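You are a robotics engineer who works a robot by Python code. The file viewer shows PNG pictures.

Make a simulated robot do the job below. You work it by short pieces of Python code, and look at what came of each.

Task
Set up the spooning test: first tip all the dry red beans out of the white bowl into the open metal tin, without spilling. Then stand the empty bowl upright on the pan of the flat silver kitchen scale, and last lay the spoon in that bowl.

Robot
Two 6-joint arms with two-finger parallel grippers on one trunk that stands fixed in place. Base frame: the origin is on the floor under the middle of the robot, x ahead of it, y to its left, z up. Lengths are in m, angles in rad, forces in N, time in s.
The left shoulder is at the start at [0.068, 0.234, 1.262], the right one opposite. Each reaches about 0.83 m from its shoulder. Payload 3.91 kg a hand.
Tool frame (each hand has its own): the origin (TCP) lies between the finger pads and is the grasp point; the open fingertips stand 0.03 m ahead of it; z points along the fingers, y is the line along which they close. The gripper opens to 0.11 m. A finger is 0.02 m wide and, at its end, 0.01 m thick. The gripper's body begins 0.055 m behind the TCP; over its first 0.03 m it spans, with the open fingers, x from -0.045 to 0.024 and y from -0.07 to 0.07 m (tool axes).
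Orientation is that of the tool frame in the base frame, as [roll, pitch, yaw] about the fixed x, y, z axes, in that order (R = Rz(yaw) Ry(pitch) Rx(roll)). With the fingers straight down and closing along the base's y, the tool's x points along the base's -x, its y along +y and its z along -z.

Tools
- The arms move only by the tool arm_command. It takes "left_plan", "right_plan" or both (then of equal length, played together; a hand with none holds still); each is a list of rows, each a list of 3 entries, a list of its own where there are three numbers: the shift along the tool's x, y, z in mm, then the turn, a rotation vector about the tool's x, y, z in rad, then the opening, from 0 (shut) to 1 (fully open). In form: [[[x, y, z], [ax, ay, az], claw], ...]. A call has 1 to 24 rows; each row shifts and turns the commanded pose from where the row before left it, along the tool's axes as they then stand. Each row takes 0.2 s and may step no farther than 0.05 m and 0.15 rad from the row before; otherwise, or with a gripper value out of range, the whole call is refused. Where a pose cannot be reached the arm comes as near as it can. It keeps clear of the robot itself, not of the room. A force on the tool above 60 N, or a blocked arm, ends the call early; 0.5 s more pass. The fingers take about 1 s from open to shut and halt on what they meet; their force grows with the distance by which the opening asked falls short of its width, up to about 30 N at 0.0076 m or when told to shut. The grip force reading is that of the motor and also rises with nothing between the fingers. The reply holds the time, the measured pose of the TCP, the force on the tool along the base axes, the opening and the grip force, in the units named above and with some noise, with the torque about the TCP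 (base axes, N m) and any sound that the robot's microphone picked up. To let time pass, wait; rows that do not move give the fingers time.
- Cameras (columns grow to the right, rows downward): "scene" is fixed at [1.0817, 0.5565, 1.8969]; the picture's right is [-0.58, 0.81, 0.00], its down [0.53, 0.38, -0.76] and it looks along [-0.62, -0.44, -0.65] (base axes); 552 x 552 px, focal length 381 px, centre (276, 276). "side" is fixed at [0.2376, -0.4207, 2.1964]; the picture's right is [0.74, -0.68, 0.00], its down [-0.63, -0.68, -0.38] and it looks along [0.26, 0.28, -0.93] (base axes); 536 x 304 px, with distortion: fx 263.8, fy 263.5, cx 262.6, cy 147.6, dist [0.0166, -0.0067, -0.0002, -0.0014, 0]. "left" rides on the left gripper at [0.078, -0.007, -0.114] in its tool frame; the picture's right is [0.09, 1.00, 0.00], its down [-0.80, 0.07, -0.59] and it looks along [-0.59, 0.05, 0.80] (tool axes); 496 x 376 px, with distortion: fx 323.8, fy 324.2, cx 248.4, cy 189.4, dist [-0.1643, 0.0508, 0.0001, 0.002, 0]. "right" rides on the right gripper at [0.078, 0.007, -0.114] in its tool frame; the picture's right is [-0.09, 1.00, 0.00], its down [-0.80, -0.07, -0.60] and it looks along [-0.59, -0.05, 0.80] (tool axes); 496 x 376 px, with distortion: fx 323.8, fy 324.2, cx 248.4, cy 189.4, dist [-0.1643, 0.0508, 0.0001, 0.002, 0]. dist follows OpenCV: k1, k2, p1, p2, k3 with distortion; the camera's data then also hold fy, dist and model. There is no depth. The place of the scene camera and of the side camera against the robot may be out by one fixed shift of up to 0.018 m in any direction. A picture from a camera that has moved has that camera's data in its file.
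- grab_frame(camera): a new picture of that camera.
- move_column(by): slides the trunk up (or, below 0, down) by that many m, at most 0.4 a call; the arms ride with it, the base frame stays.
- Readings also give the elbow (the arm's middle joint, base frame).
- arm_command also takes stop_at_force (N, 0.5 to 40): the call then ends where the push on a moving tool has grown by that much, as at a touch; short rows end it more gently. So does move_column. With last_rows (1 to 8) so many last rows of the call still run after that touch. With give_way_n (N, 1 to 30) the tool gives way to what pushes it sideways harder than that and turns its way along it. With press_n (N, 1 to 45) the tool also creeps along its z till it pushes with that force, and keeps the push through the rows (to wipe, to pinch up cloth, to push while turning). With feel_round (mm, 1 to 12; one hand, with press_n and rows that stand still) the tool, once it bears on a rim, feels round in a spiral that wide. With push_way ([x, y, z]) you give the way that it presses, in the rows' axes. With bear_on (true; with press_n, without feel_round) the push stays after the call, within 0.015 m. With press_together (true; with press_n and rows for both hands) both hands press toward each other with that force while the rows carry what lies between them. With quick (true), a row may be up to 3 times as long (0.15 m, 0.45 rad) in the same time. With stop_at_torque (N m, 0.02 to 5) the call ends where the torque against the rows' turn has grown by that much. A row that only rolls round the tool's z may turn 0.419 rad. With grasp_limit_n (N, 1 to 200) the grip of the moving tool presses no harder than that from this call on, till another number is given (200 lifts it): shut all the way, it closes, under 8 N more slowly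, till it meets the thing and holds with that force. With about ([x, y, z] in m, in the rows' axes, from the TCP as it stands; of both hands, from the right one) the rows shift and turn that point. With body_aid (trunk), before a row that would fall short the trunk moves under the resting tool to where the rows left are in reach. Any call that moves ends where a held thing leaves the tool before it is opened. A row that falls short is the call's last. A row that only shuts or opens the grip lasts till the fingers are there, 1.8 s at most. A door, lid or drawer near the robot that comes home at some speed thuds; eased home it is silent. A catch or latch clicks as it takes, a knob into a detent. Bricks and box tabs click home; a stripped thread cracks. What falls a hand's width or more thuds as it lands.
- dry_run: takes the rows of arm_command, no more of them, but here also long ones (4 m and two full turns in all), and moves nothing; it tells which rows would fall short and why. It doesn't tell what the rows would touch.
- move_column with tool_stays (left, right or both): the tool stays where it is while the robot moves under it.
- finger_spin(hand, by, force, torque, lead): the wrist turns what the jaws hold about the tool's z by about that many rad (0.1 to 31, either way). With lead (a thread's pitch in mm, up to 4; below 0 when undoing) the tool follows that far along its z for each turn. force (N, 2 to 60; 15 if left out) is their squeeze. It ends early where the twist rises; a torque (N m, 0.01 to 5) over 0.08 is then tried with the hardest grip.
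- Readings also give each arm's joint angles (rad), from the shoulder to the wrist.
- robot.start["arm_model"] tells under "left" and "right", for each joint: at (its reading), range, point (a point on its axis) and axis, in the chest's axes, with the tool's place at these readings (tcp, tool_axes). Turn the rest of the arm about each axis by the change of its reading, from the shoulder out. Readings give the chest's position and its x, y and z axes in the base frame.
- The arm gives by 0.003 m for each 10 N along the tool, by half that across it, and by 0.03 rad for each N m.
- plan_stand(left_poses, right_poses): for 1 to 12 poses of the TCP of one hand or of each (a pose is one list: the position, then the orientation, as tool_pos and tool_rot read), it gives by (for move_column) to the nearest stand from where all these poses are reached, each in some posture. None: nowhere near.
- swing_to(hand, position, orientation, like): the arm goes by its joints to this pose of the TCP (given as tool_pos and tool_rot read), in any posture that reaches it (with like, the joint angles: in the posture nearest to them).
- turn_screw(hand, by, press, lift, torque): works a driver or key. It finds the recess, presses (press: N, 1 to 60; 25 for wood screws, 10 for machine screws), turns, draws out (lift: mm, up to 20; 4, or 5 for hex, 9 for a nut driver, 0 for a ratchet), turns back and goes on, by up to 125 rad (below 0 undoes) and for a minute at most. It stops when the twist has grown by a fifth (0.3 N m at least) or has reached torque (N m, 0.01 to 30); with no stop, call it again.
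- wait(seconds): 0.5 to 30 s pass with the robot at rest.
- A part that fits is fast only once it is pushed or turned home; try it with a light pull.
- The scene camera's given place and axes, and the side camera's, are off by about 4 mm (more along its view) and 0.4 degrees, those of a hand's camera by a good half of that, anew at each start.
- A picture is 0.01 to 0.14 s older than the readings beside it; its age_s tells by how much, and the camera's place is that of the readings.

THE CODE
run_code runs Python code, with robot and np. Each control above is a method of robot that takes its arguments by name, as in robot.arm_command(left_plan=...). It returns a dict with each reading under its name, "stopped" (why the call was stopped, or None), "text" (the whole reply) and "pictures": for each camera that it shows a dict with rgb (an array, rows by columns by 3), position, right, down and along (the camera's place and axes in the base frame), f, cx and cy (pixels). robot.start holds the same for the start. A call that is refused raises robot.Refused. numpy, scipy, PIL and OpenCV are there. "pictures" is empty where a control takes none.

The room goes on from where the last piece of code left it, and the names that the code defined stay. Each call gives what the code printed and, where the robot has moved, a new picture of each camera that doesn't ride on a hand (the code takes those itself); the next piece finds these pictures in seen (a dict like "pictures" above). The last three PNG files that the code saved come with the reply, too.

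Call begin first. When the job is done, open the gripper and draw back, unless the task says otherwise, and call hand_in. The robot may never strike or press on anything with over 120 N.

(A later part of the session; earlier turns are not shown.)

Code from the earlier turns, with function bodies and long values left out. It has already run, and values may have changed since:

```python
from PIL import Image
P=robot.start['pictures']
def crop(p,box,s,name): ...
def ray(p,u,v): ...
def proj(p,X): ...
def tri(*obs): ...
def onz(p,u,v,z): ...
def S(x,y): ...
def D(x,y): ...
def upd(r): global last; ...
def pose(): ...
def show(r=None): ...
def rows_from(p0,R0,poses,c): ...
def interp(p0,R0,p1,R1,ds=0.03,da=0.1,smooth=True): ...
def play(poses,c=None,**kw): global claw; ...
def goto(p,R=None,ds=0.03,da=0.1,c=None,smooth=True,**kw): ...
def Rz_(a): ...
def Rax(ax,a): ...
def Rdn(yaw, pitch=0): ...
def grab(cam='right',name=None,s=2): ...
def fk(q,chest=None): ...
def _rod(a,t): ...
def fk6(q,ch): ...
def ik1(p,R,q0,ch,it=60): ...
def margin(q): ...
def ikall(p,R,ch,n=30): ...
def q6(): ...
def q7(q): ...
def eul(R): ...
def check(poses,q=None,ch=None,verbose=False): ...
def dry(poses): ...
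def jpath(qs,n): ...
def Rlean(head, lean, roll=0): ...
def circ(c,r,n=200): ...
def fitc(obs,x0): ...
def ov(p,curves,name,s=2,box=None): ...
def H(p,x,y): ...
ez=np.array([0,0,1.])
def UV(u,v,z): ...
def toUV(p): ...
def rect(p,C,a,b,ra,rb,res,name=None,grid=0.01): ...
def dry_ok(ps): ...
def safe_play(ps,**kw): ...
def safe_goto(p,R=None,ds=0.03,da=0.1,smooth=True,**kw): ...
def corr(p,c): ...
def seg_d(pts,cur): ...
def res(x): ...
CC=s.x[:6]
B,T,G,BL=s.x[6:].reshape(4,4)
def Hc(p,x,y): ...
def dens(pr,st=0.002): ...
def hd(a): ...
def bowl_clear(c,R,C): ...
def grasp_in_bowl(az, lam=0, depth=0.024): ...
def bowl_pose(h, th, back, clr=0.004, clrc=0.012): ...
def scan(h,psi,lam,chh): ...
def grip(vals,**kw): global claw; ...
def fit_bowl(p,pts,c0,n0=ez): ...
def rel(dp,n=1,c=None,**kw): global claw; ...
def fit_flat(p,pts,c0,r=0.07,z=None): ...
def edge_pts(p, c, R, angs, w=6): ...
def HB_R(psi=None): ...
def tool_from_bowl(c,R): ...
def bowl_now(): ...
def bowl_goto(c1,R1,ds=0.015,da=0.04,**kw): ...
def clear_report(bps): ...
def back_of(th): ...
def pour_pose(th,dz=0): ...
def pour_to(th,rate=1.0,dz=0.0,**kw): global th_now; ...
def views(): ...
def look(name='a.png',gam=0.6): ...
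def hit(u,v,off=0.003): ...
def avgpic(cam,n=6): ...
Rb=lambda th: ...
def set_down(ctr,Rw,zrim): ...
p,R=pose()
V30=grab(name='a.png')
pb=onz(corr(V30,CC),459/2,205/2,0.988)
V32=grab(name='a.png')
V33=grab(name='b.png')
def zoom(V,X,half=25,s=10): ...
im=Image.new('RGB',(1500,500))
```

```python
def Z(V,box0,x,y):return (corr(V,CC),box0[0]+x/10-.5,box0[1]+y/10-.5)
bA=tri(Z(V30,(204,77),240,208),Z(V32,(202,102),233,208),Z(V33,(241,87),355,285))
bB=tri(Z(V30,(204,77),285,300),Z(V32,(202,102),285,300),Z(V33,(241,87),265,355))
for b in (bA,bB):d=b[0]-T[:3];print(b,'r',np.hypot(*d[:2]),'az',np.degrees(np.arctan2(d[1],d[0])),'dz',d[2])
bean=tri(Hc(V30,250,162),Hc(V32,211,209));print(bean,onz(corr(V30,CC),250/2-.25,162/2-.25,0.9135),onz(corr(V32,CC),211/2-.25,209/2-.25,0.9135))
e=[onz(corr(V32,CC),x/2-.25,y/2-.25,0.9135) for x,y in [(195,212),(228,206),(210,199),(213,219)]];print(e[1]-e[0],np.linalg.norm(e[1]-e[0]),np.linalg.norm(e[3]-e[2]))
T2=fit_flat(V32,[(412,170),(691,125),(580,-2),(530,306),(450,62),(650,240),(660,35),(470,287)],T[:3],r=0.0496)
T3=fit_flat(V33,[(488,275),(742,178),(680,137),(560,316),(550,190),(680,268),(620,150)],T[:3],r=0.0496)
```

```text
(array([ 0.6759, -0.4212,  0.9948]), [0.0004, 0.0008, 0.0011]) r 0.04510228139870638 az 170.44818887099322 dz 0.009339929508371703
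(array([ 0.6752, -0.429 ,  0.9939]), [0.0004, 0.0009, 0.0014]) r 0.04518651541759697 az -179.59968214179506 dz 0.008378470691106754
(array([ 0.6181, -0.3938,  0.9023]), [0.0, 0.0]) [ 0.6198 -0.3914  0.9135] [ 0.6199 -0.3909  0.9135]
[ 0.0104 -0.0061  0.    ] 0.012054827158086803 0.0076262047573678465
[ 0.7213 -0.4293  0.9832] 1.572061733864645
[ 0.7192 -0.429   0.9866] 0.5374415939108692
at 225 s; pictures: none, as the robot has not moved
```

```python
T[:3]=[0.7207,-0.4292,0.985]
Rp=Rlean(-5,12,90)
def tip_pose(tip,R):return np.array(tip)-R[:,2]*0.03
az=175.5
def rimpt(r,z):x=T[:3]+hd(az)*r;x[2]=z;return x
r=upd(robot.move_column(by=-0.03));show()
safe_goto(tip_pose(rimpt(0.072,1.02),Rp),Rp,c=0.0)
safe_goto(tip_pose(rimpt(0.068,0.9912),Rp),Rp,ds=0.01)
V34=grab(name='a.png');print('tip',pose()[0]+pose()[1][:,2]*0.03)
safe_goto(tip_pose(rimpt(0.036,0.9912),Rp),Rp,ds=0.004,stop_at_force=3)
r=upd(robot.wait(seconds=1))
V35=grab(name='b.png');views()
```

```text
stop None t 225.9 pos [ 0.6244 -0.412   1.0165] rot [2.8   0.516 2.094] F [-0.1 -1.  -0.7] T [0.01 0.02 0.02] w 0.1101 g 0.0 q [ 0.387  0.429  0.     1.433  0.155 -1.269  1.005] elb [ 0.2323 -0.3736  1.1189] chest 1.4058
stop None t 229.0 pos [ 0.6429 -0.4242  1.0483] rot [2.932 0.006 1.479] F [-0.3  0.6  0.8] T [-0.01  0.01 -0.01] w 0.0 g 22.0 q [ 0.665  0.531  0.     1.098  0.469 -1.59   1.587] elb [ 0.3141 -0.3906  1.1865] chest 1.405
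stop None t 230.3 pos [ 0.6471 -0.4217  1.0214] rot [2.929 0.001 1.482] F [ 0.8 -0.8 -0.3] T [0.04 0.02 0.  ] w 0.0 g 22.4 q [ 0.665  0.503  0.     1.014  0.454 -1.504  1.56 ] elb [ 0.3152 -0.3829  1.1859] chest 1.405
tip [ 0.6534 -0.4223  0.9921]
stop None t 233.0 pos [ 0.6786 -0.426   1.0205] rot [ 2.936 -0.007  1.489] F [-0.8  0.   0.7] T [ 0.01 -0.01 -0.04] w 0.0 g 22.7 q [ 0.799  0.489  0.     0.757  0.436 -1.407  1.484] elb [ 0.3479 -0.3697  1.2158] chest 1.4051
at 234 s; pictures: scene, side, a.png, b.png, c.png
```

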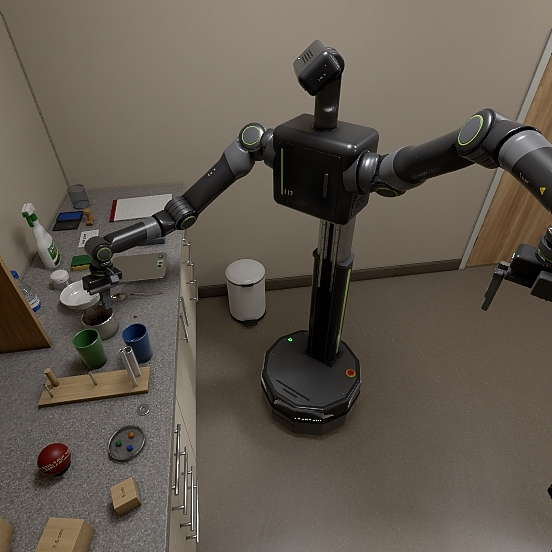

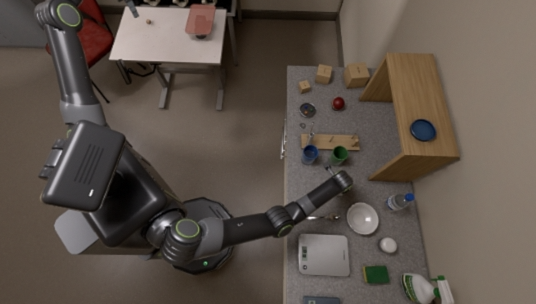

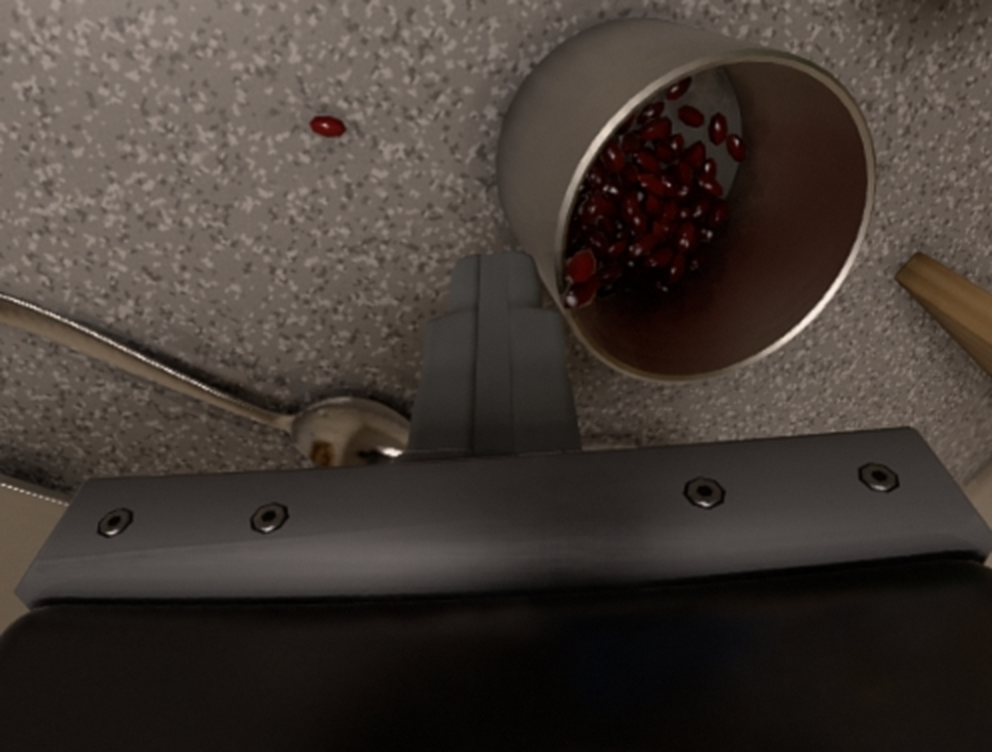

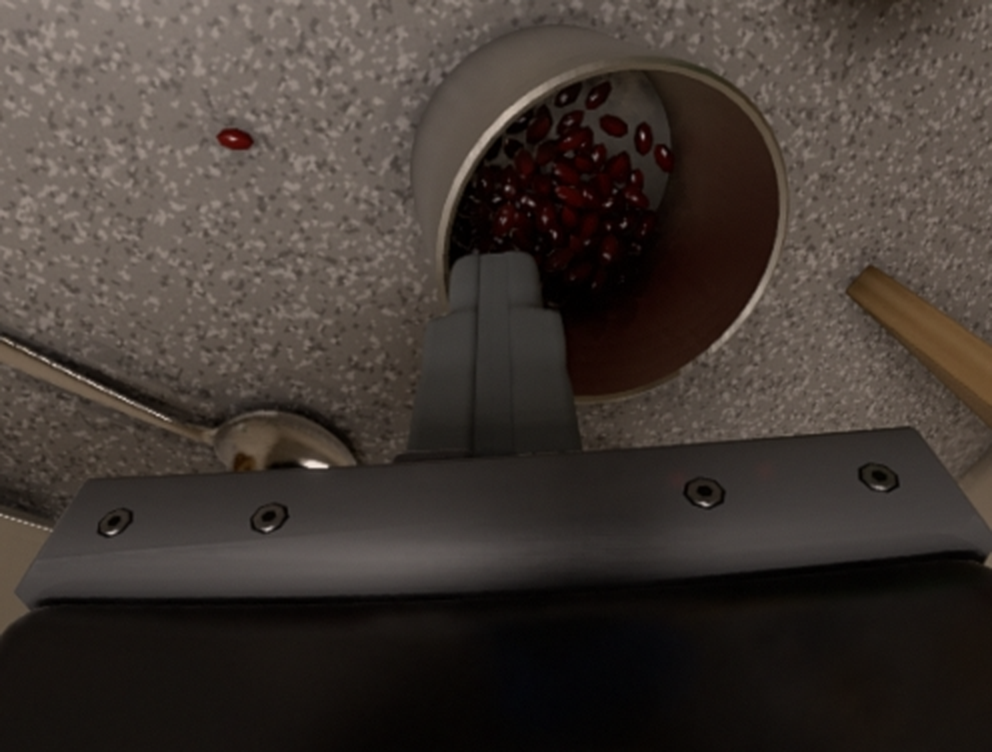

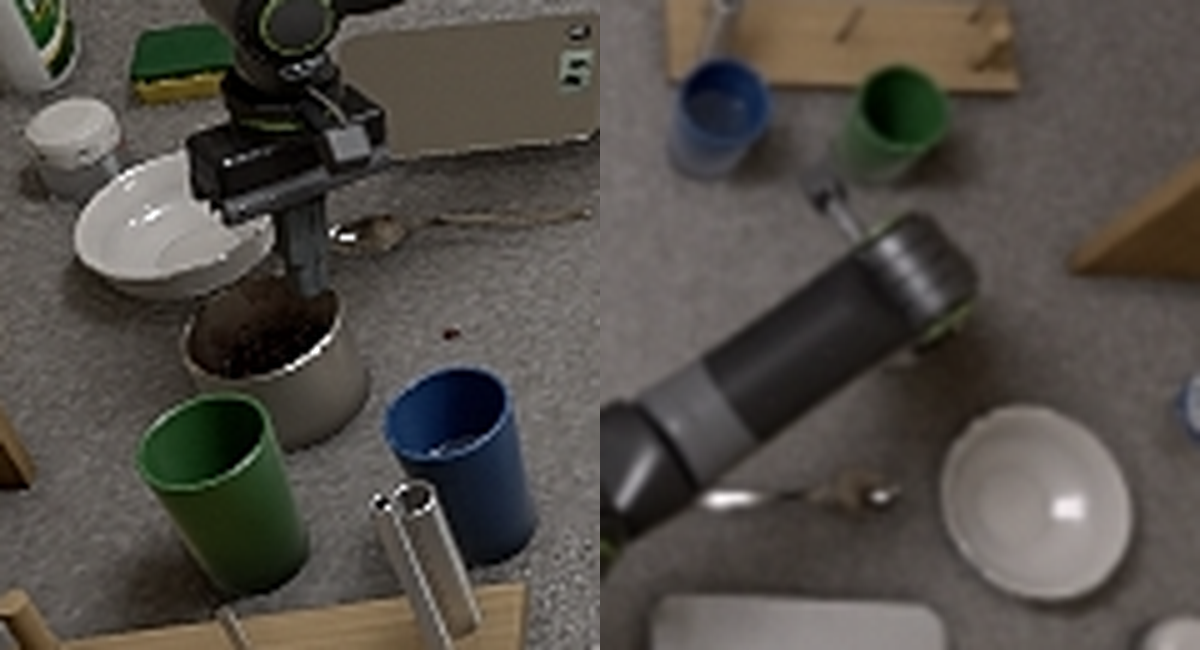

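```python
safe_goto(pose()[0]+ez*0.04,ds=0.015)
safe_goto(UV(0.735,0.15,1.045),Rlean(-25,30,150),c=0.25)
V36=grab(name='a.png')
Rb_=Rlean(-30,0,180);bean=np.array([0.6198,-0.391,0.9135])
safe_goto(bean+ez*0.085,Rb_)
V37=grab(name='b.png')
```

```text
stop None t 235.4 pos [ 0.6806 -0.4259  1.0588] rot [ 2.936 -0.007  1.489] F [-0.3 -0.2  0.5] T [ 0.03  0.03 -0.01] w 0.0 g 22.1 q [ 0.806  0.515  0.     0.871  0.452 -1.522  1.517] elb [ 0.3491 -0.3779  1.2187] chest 1.405
stop None t 238.0 pos [ 0.6227 -0.4156  1.0464] rot [2.863 0.454 2.117] F [-0.7  0.5  0.1] T [-0.01 -0.02  0.  ] w 0.0279 g 0.0 q [ 0.443  0.469  0.     1.459  0.227 -1.431  0.998] elb [ 0.2512 -0.3824  1.134 ] chest 1.4051
stop None t 240.5 pos [ 0.6212 -0.391   0.9991] rot [ 3.136 -0.001  2.617] F [0.3 0.1 0.5] T [ 0.02 -0.01  0.01] w 0.0279 g 0.0 q [ 0.698  0.436  0.     0.935  0.4   -1.665  0.436] elb [ 0.327  -0.3589  1.1804] chest 1.4047
at 241 s; pictures: scene, side, a.png, b.png
```

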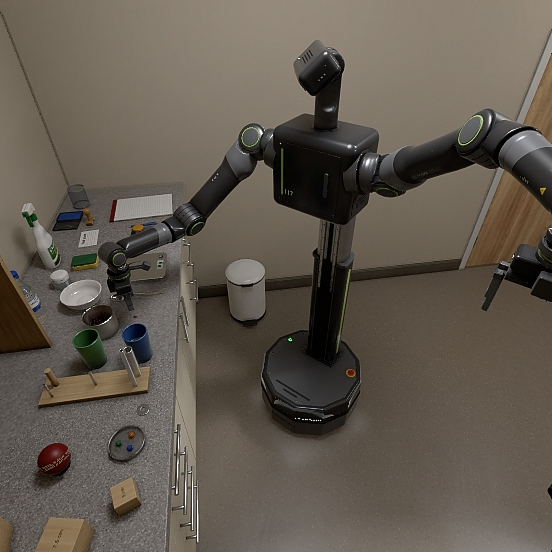

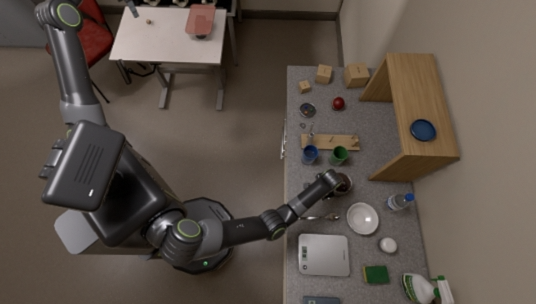

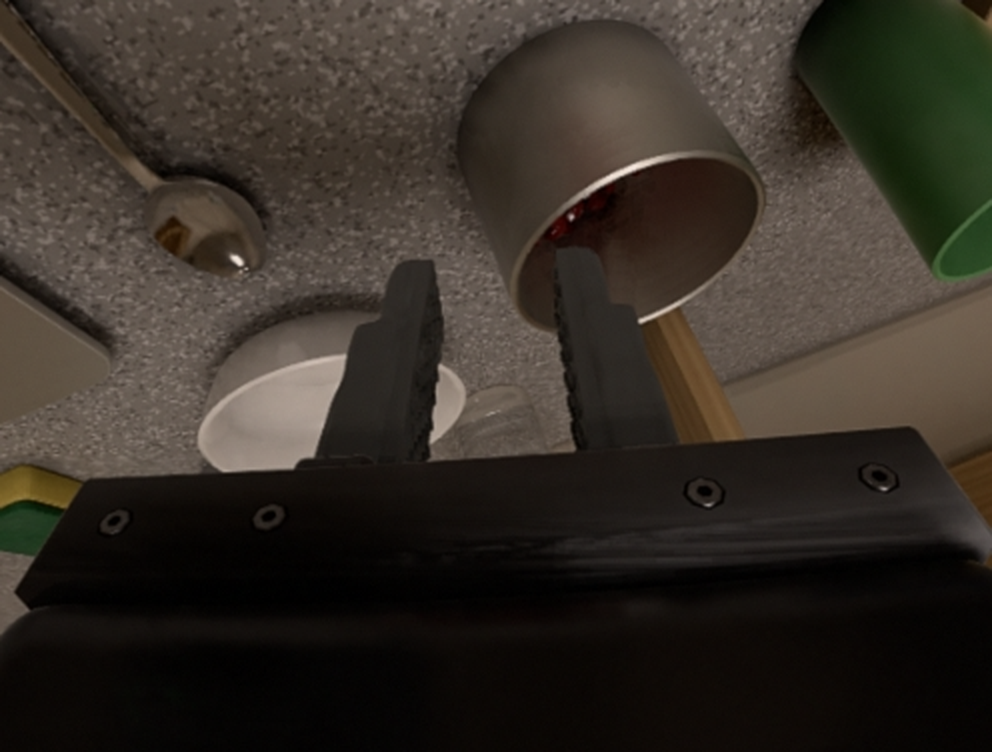

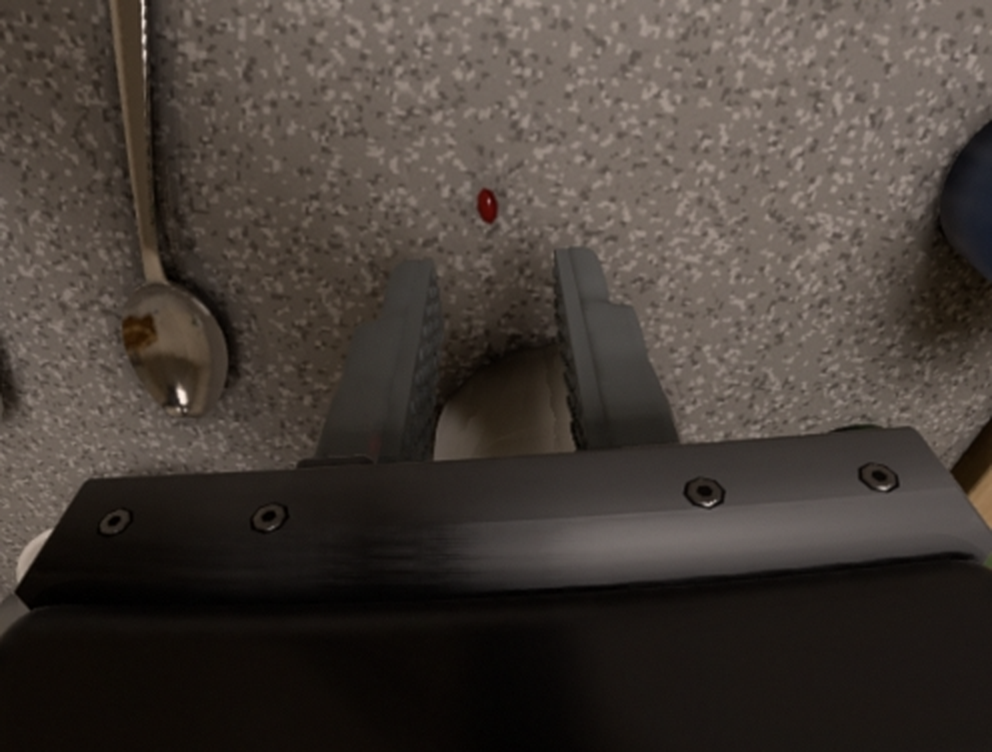

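```python
b1=onz(corr(V37,CC),487/2-.25,205/2-.25,0.9135);print(b1,tri(Hc(V37,487,205),Hc(V35,235,139),Hc(V34,327,126),Hc(V32,211,209)))
safe_goto([b1[0],b1[1],0.948],Rb_,ds=0.012)
V38=grab(name='a.png')
r=rel([0,0,-0.012],12,stop_at_force=2.0)
r=upd(robot.wait(seconds=0.8));print(r['right_mean force']);show()
V39=grab(name='b.png')
```

```text
[ 0.6188 -0.3914  0.9135] (array([ 0.6194, -0.3912,  0.9121]), [0.0006, 0.0007, 0.0009, 0.0003])
stop None t 242.4 pos [ 0.6185 -0.3899  0.9473] rot [-3.14   0.     2.621] F [-0.2  0.1  0.2] T [-0.02 -0.02 -0.01] w 0.0279 g 0.1 q [ 0.696  0.401  0.     0.775  0.367 -1.503  0.391] elb [ 0.3299 -0.3448  1.1765] chest 1.4046
stop stopped in row 10 (right hand): the force on the tool changed by as much as was asked; the commanded pose now lies on the row's line, as far along as the tool got t 244.9 pos [ 0.6195 -0.3897  0.9398] rot [-3.14  -0.002  2.621] F [-0.2 -0.2 -0.4] T [-0.01  0.01  0.  ] w 0.0279 g 0.0 q [ 0.702  0.396  0.     0.74   0.363 -1.475  0.384] elb [ 0.3299 -0.3486  1.1776] chest 1.4046
[0.16, 0.13, 0.07]
stop None t 245.7 pos [ 0.6194 -0.3898  0.9399] rot [-3.138  0.     2.621] F [-0.5  0.1  1. ] T [ 0.03  0.   -0.04] w 0.0279 g 0.0 q [ 0.702  0.396  0.     0.74   0.363 -1.475  0.384] elb [ 0.3299 -0.3486  1.1776] chest 1.4046
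at 246 s; pictures: scene, side, a.png, b.png
```

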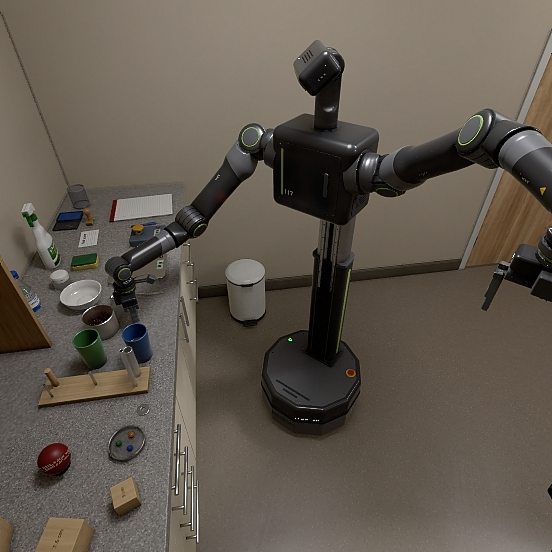

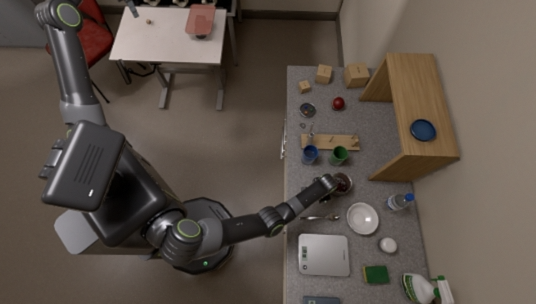

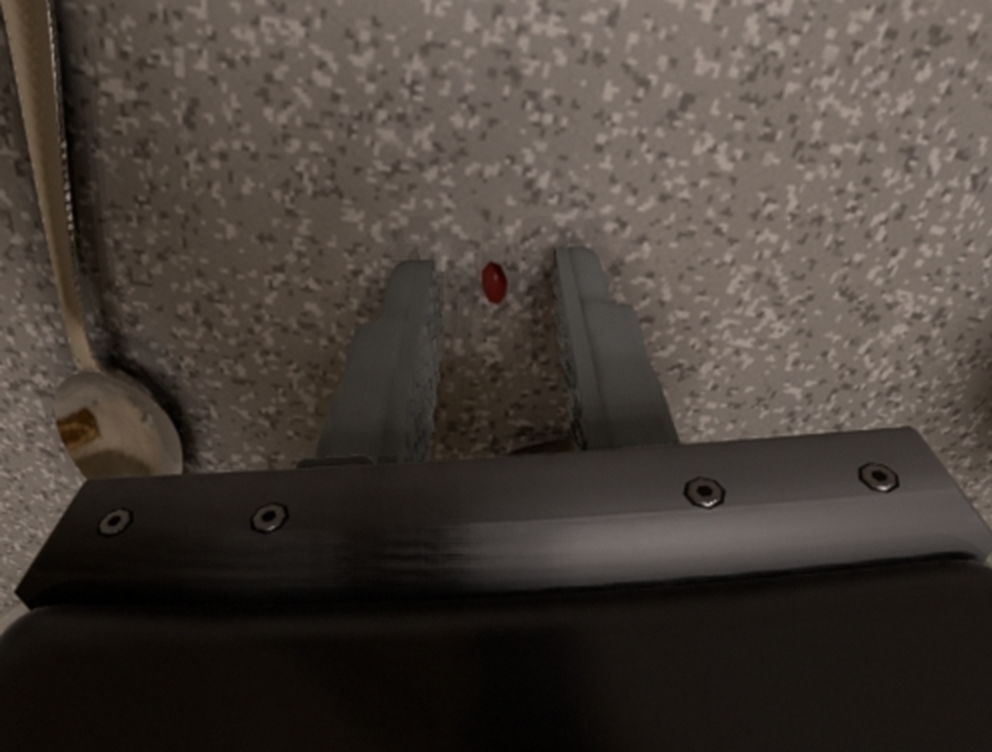

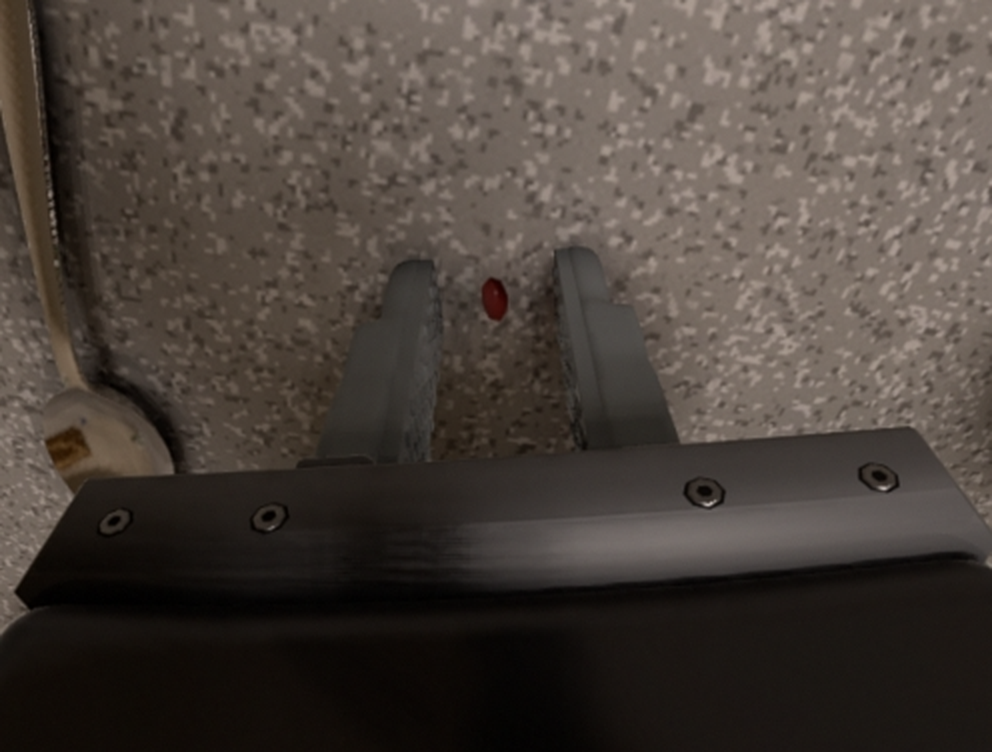

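```python
grip([0.17,0.11,0.11])
grip([0.0]*6,grasp_limit_n=6)
V40=grab(name='a.png')
rel([0,0,0.02],5)
V41=grab(name='b.png')
```

```text
stop None t 246.8 pos [ 0.6199 -0.3895  0.94  ] rot [-3.139 -0.001  2.621] F [-0.2  0.2 -0.2] T [ 0.    0.03 -0.02] w 0.0122 g 0.1 q [ 0.707  0.394  0.     0.733  0.36  -1.475  0.384] elb [ 0.3292 -0.3426  1.1792] chest 1.4046
stop None t 249.1 pos [ 0.6194 -0.3901  0.9398] rot [3.142 0.    2.621] F [0.  0.5 2. ] T [0.05 0.03 0.03] w 0.0 g 19.4 q [ 0.703  0.398  0.     0.737  0.365 -1.473  0.382] elb [ 0.3315 -0.3447  1.1766] chest 1.4047
stop None t 251.4 pos [ 0.618  -0.3908  0.9606] rot [3.142 0.    2.621] F [ 0.5  0.3 -1.3] T [0.05 0.   0.01] w 0.0 g 19.4 q [ 0.691  0.41   0.     0.827  0.374 -1.55   0.403] elb [ 0.3283 -0.3496  1.18  ] chest 1.4046
at 251 s; pictures: scene, side, a.png, b.png
```

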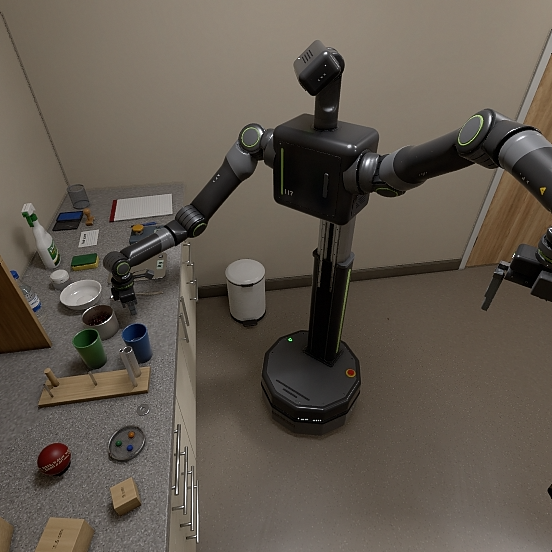

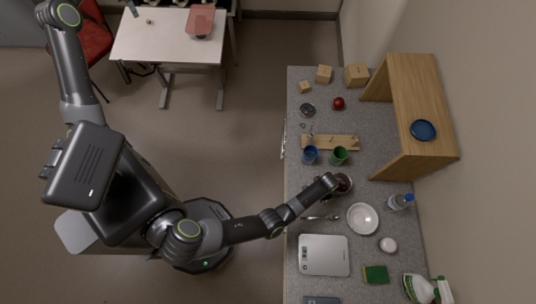

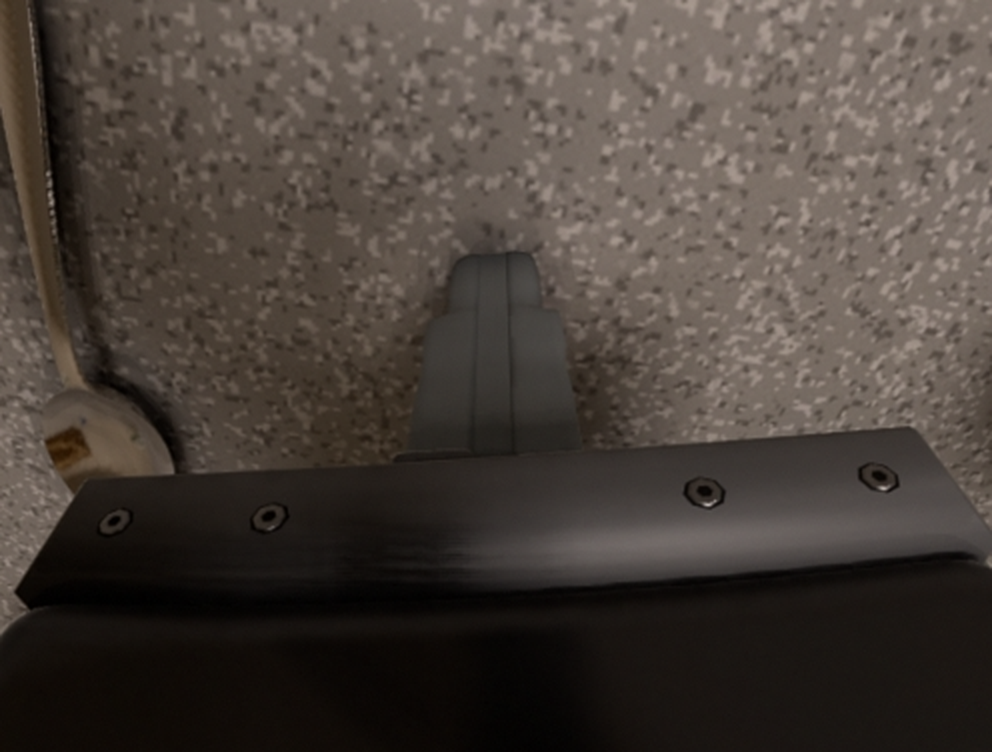

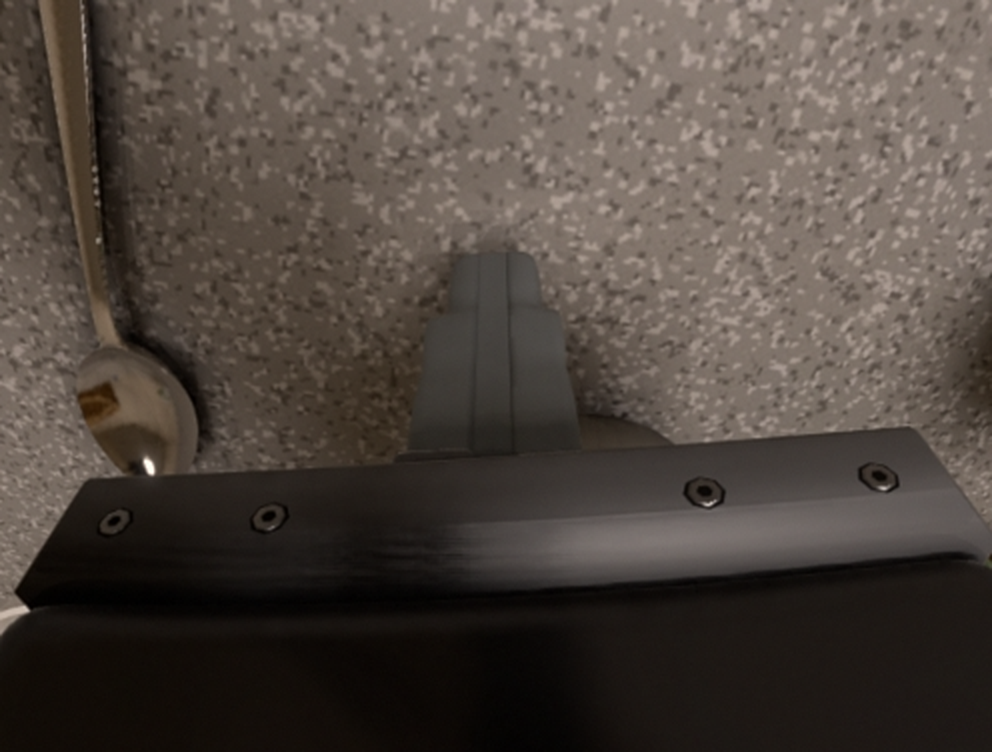

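```python
rel([0,0,0.05],8)
V42=grab(name='a.png')
crop(avgpic('scene',4),(85,280,175,350),10,'b.png')
crop(avgpic('side',4),(285,160,365,230),10,'c.png')
```

```text
stop None t 253.2 pos [ 0.6186 -0.3899  1.0104] rot [3.142 0.    2.621] F [-0.3  0.3  1.2] T [ 0.04 -0.02 -0.02] w 0.0 g 19.0 q [ 0.688  0.443  0.     0.991  0.401 -1.705  0.445] elb [ 0.3241 -0.3623  1.1795] chest 1.4047
at 253 s; pictures: scene, side, a.png, b.png, c.png
```

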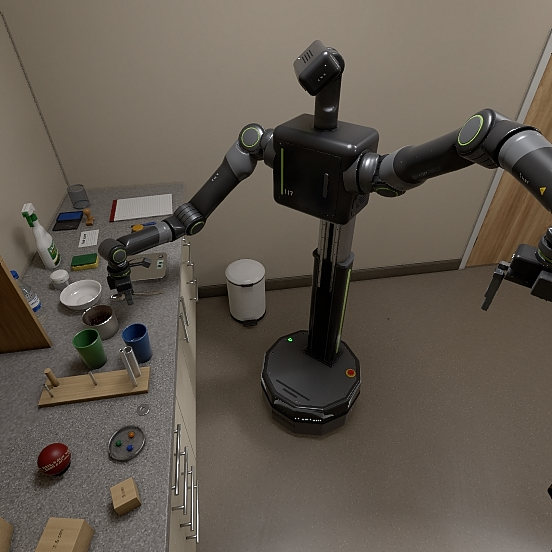

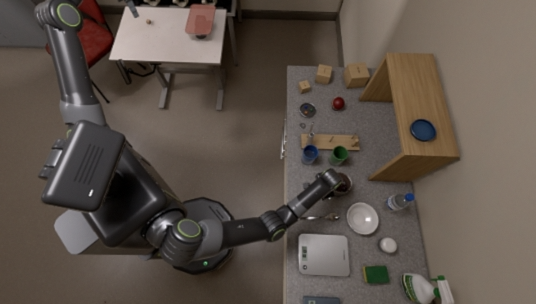

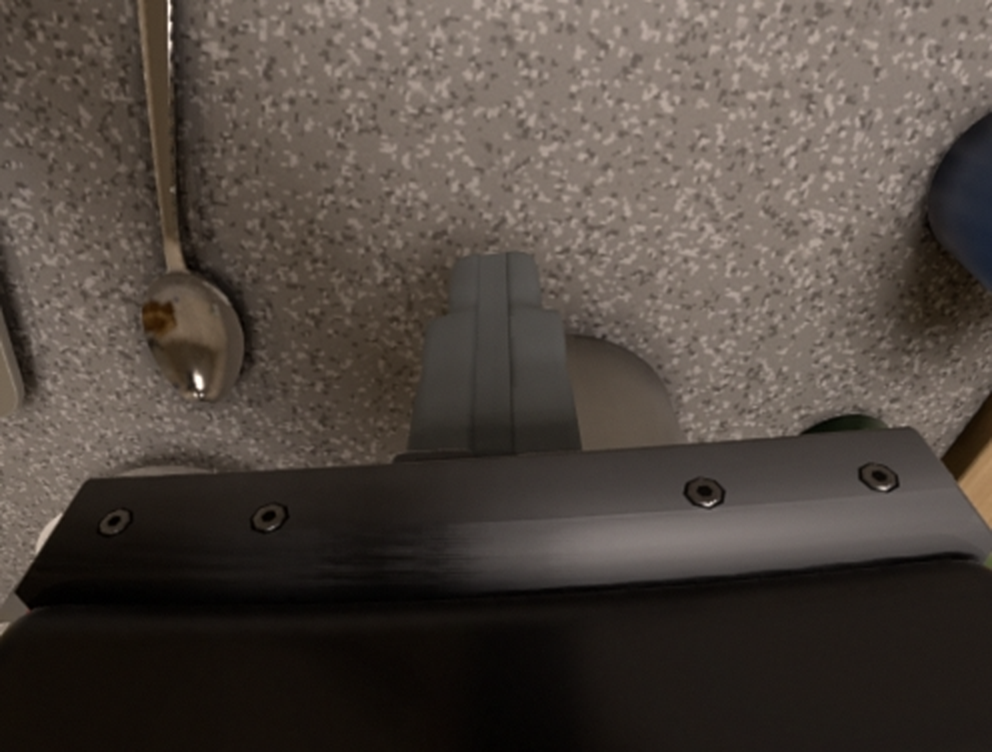

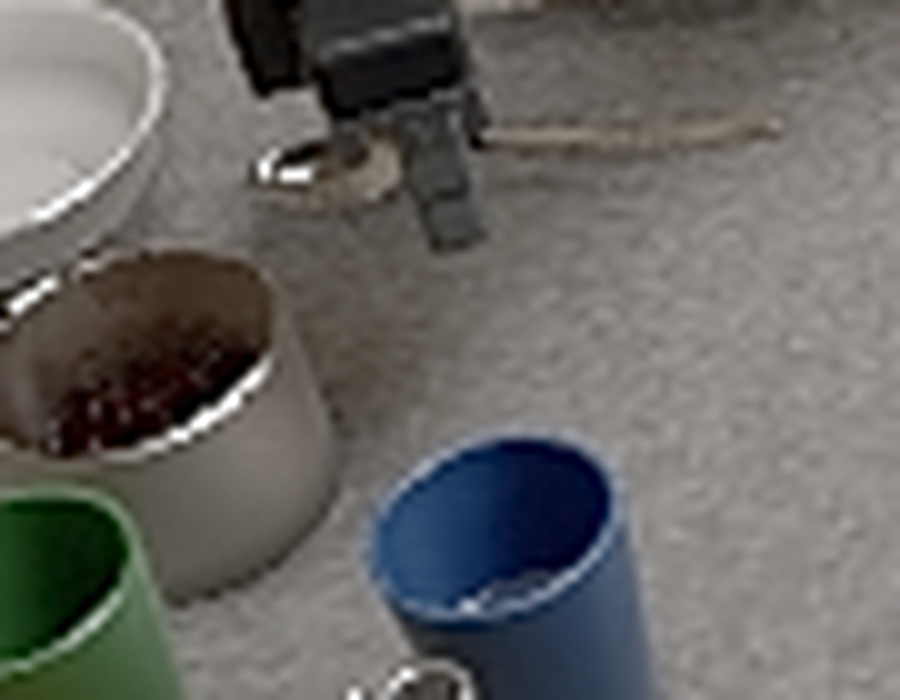

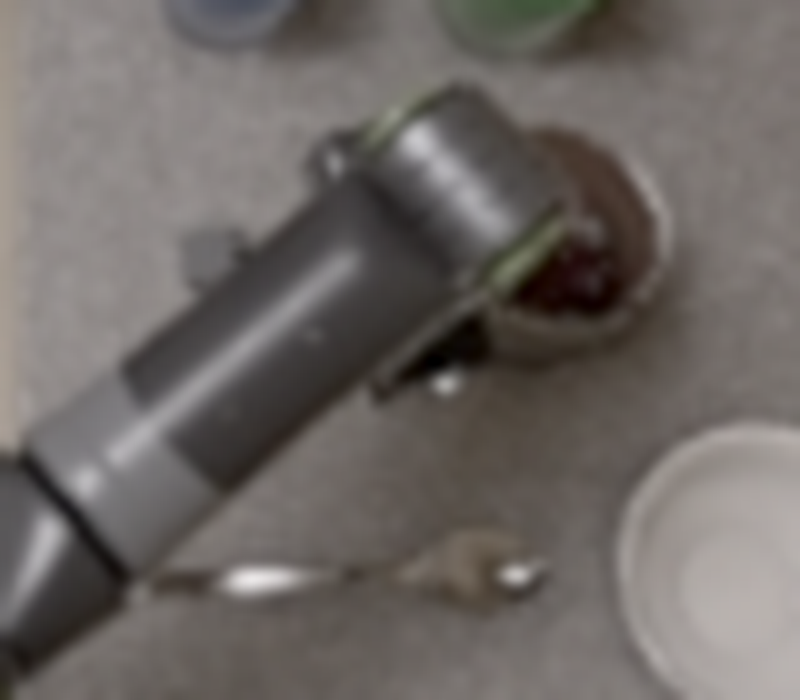

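```python
A=avgpic('scene',8);a=(255*(A['rgb']/255.)**(1/0.7))
b=P['scene']['rgb']
box=(365,298,415,340)
im=Image.new('RGB',(1200,504))
im.paste(Image.fromarray(np.clip(a*1.6,0,255).astype(np.uint8)).crop(box).resize((600,504),Image.BICUBIC),(0,0))
im.paste(Image.fromarray(np.clip(b*1.6,0,255).astype(np.uint8)).crop(box).resize((600,504),Image.BICUBIC),(600,0));im.save('a.png')
print(onz(A,388,319,0.0))
```

```text
[-0.8026  0.1362 -0.    ]
at 253 s; pictures: a.png
```

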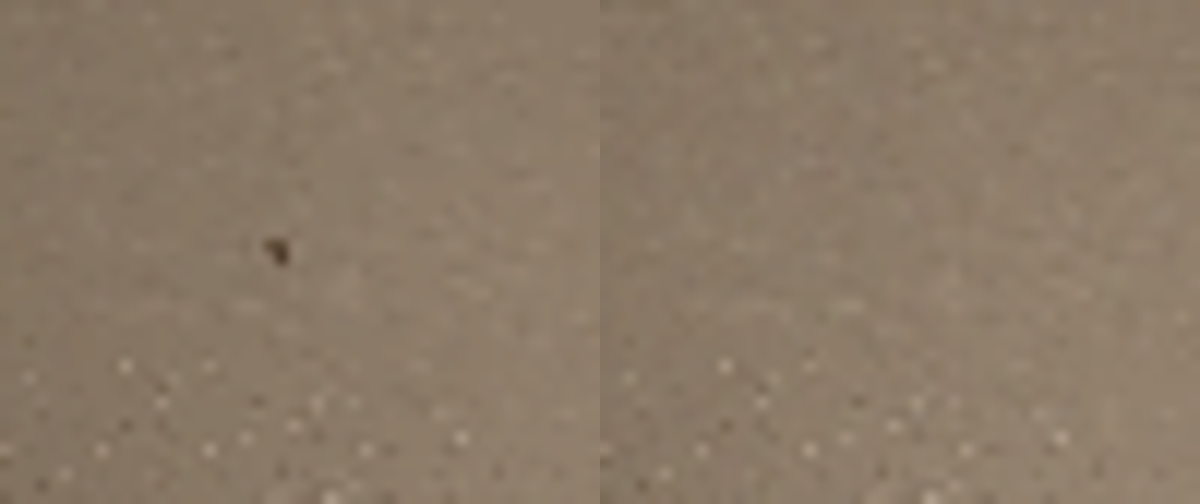

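```python
safe_goto(pose()[0]+ez*0.04,Rlean(-25,10,170),ds=0.02)
Rq=Rlean(-20,28,120)
safe_goto(tip_pose([T[0]-0.005,T[1],1.005],Rq),Rq,ds=0.02)
grip([0.1,0.2,0.4,0.4,0.4],grasp_limit_n=200)
V43=grab(name='a.png')
safe_goto(UV(0.765,0.175,1.055),Rlean(-25,25,90),c=1.0)
V44=grab(name='b.png');views()
```

```text
stop None t 254.5 pos [ 0.6174 -0.3896  1.0508] rot [3.119 0.174 2.526] F [ 0.3  0.4 -0.5] T [ 0.01 -0.01 -0.04] w 0.0 g 19.3 q [ 0.609  0.461  0.     1.272  0.361 -1.735  0.611] elb [ 0.3003 -0.3735  1.1647] chest 1.4047
stop None t 257.3 pos [ 0.7048 -0.4237  1.0316] rot [2.71  0.232 1.697] F [-1.  -0.2 -0.5] T [-0.01 -0.02 -0.02] w 0.0 g 19.7 q [ 0.698  0.45   0.     0.963  0.283 -1.222  1.323] elb [ 0.3271 -0.3631  1.1819] chest 1.4047
stop None t 259.5 pos [ 0.7059 -0.4244  1.0309] rot [2.707 0.231 1.696] F [-0.7  0.4 -0.1] T [ 0.02 -0.03  0.  ] w 0.044 g 0.1 q [ 0.696  0.45   0.     0.962  0.283 -1.215  1.323] elb [ 0.3271 -0.3631  1.1819] chest 1.4046
stop None t 262.0 pos [ 0.6633 -0.4166  1.0546] rot [2.709 0.    1.134] F [-0.5 -0.6  0.4] T [-0.01  0.02  0.  ] w 0.11 g 0.0 q [ 0.609  0.468  0.     1.227  0.269 -1.454  1.99 ] elb [ 0.3013 -0.3748  1.1666] chest 1.4047
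at 262 s; pictures: scene, side, a.png, b.png, c.png
```

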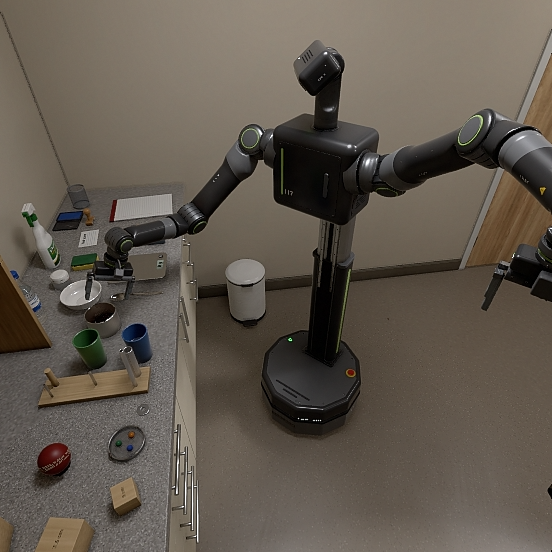

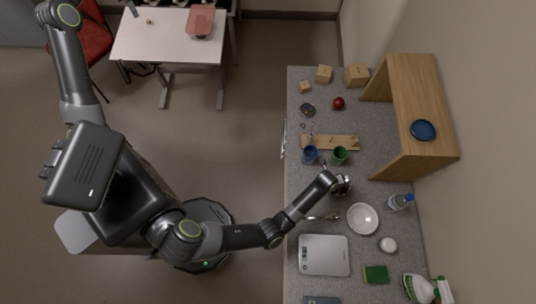

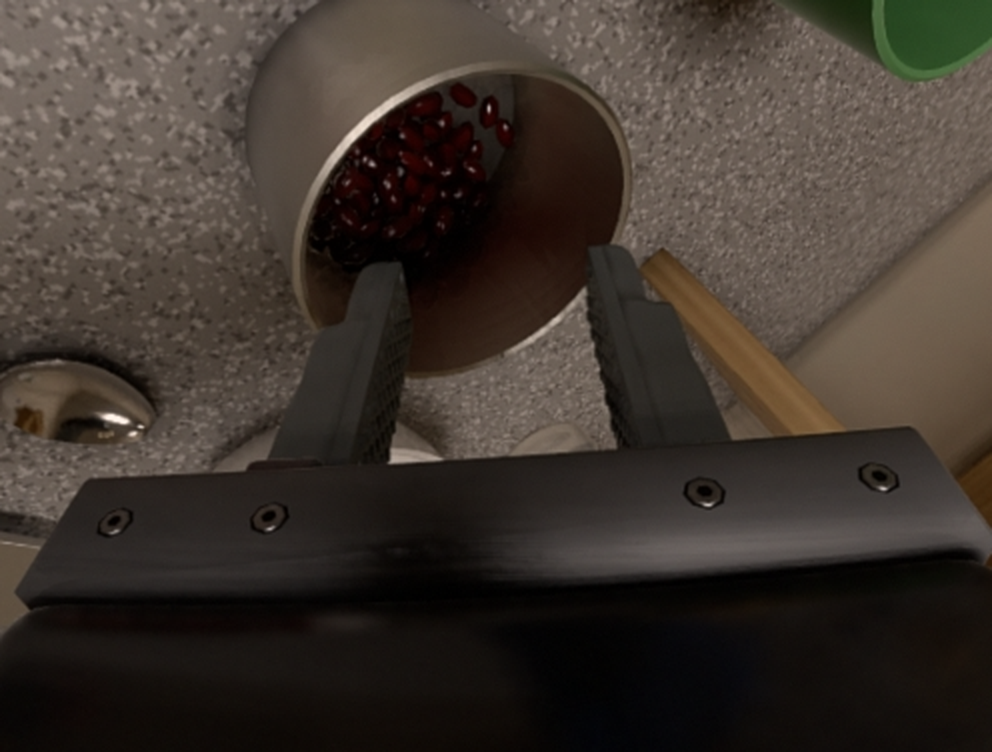

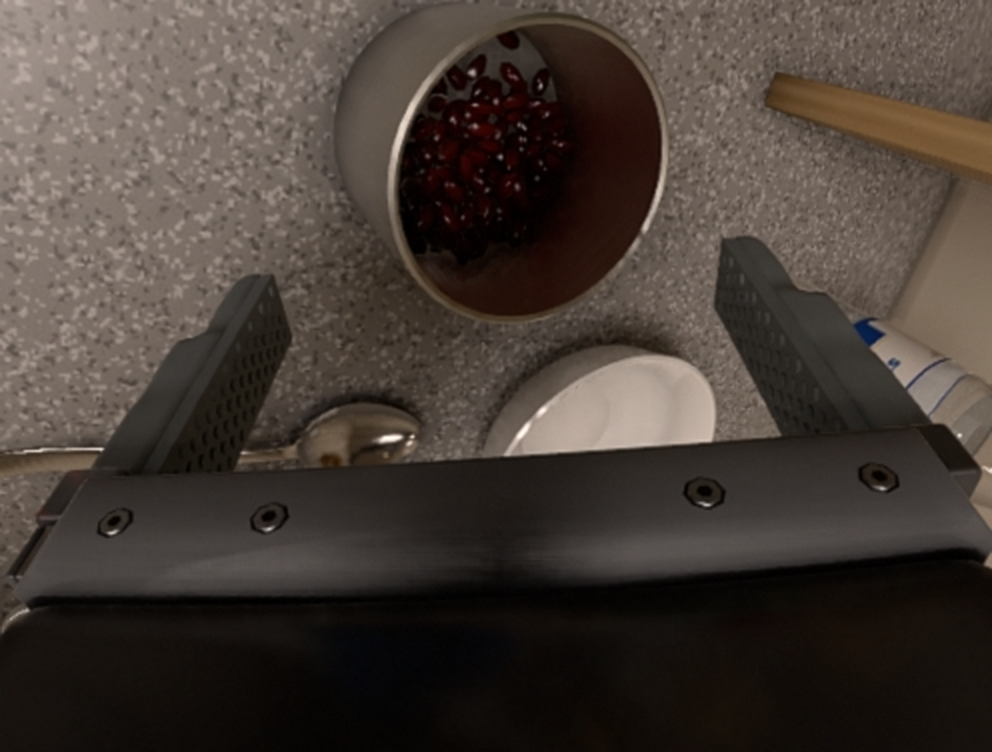

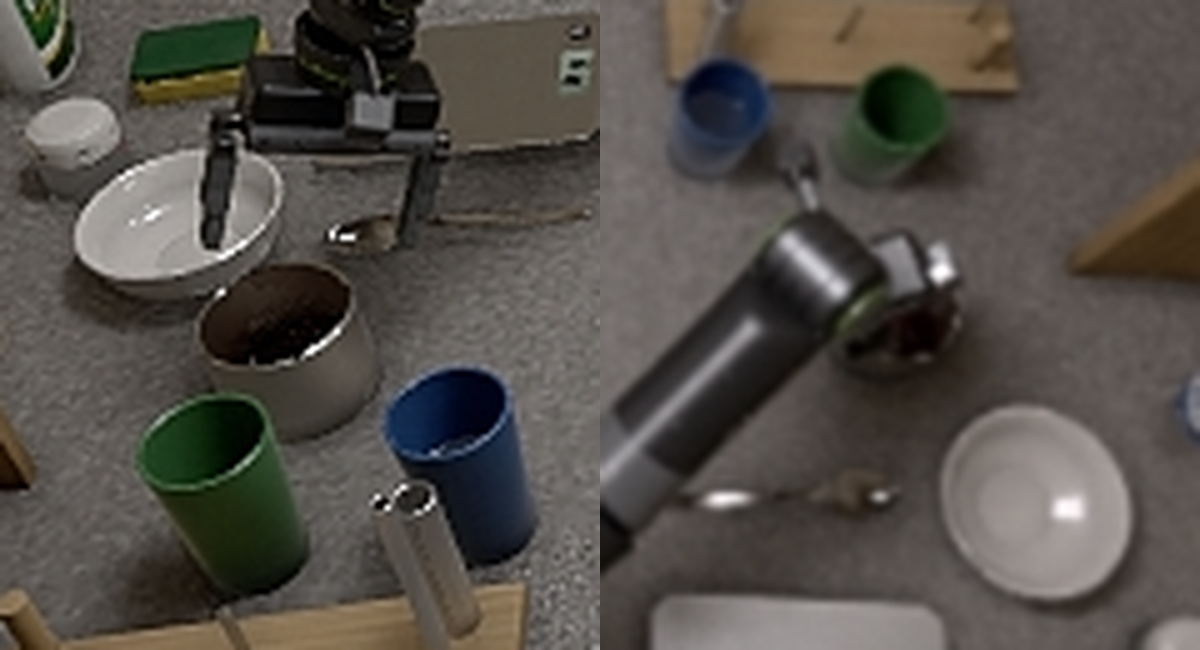

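```python
cT=fit_flat(V44,[(387,180),(668,140),(550,12),(512,323),(425,78),(625,258),(637,48),(447,302)],T[:3],r=0.0496)
print('shift',cT-T[:3],np.linalg.norm((cT-T[:3])[:2]))
safe_goto(UV(0.80,0.22,1.15),Rlean(-25,15,70))
V45=grab(name='a.png')
safe_goto(UV(0.74,0.02,1.15),Rlean(-40,10,90))
V46=grab(name='b.png')
crop(avgpic('scene',4),(20,230,200,400),6,'c.png')
```

```text
[ 0.7105 -0.4289  0.9859] 1.0597401920978653
shift [-0.0102  0.0003  0.0009] 0.010191148274724086
stop None t 263.6 pos [ 0.7221 -0.4117  1.1501] rot [ 2.895 -0.086  0.798] F [ 0.4 -0.5 -0.1] T [-0.04 -0.01  0.  ] w 0.11 g 0.1 q [ 0.993  0.492  0.     0.827  0.307 -1.616  2.244] elb [ 0.3906 -0.3595  1.2722] chest 1.4046
stop None t 266.2 pos [ 0.5333 -0.5079  1.1487] rot [ 2.963 -0.001  0.871] F [ 1.1 -0.9 -0.3] T [-0.05  0.03  0.  ] w 0.11 g 0.1 q [ 0.476  0.89   0.     1.534  0.773 -1.876  2.318] elb [ 0.2344 -0.4967  1.2284] chest 1.405
at 266 s; pictures: scene, side, a.png, b.png, c.png
```

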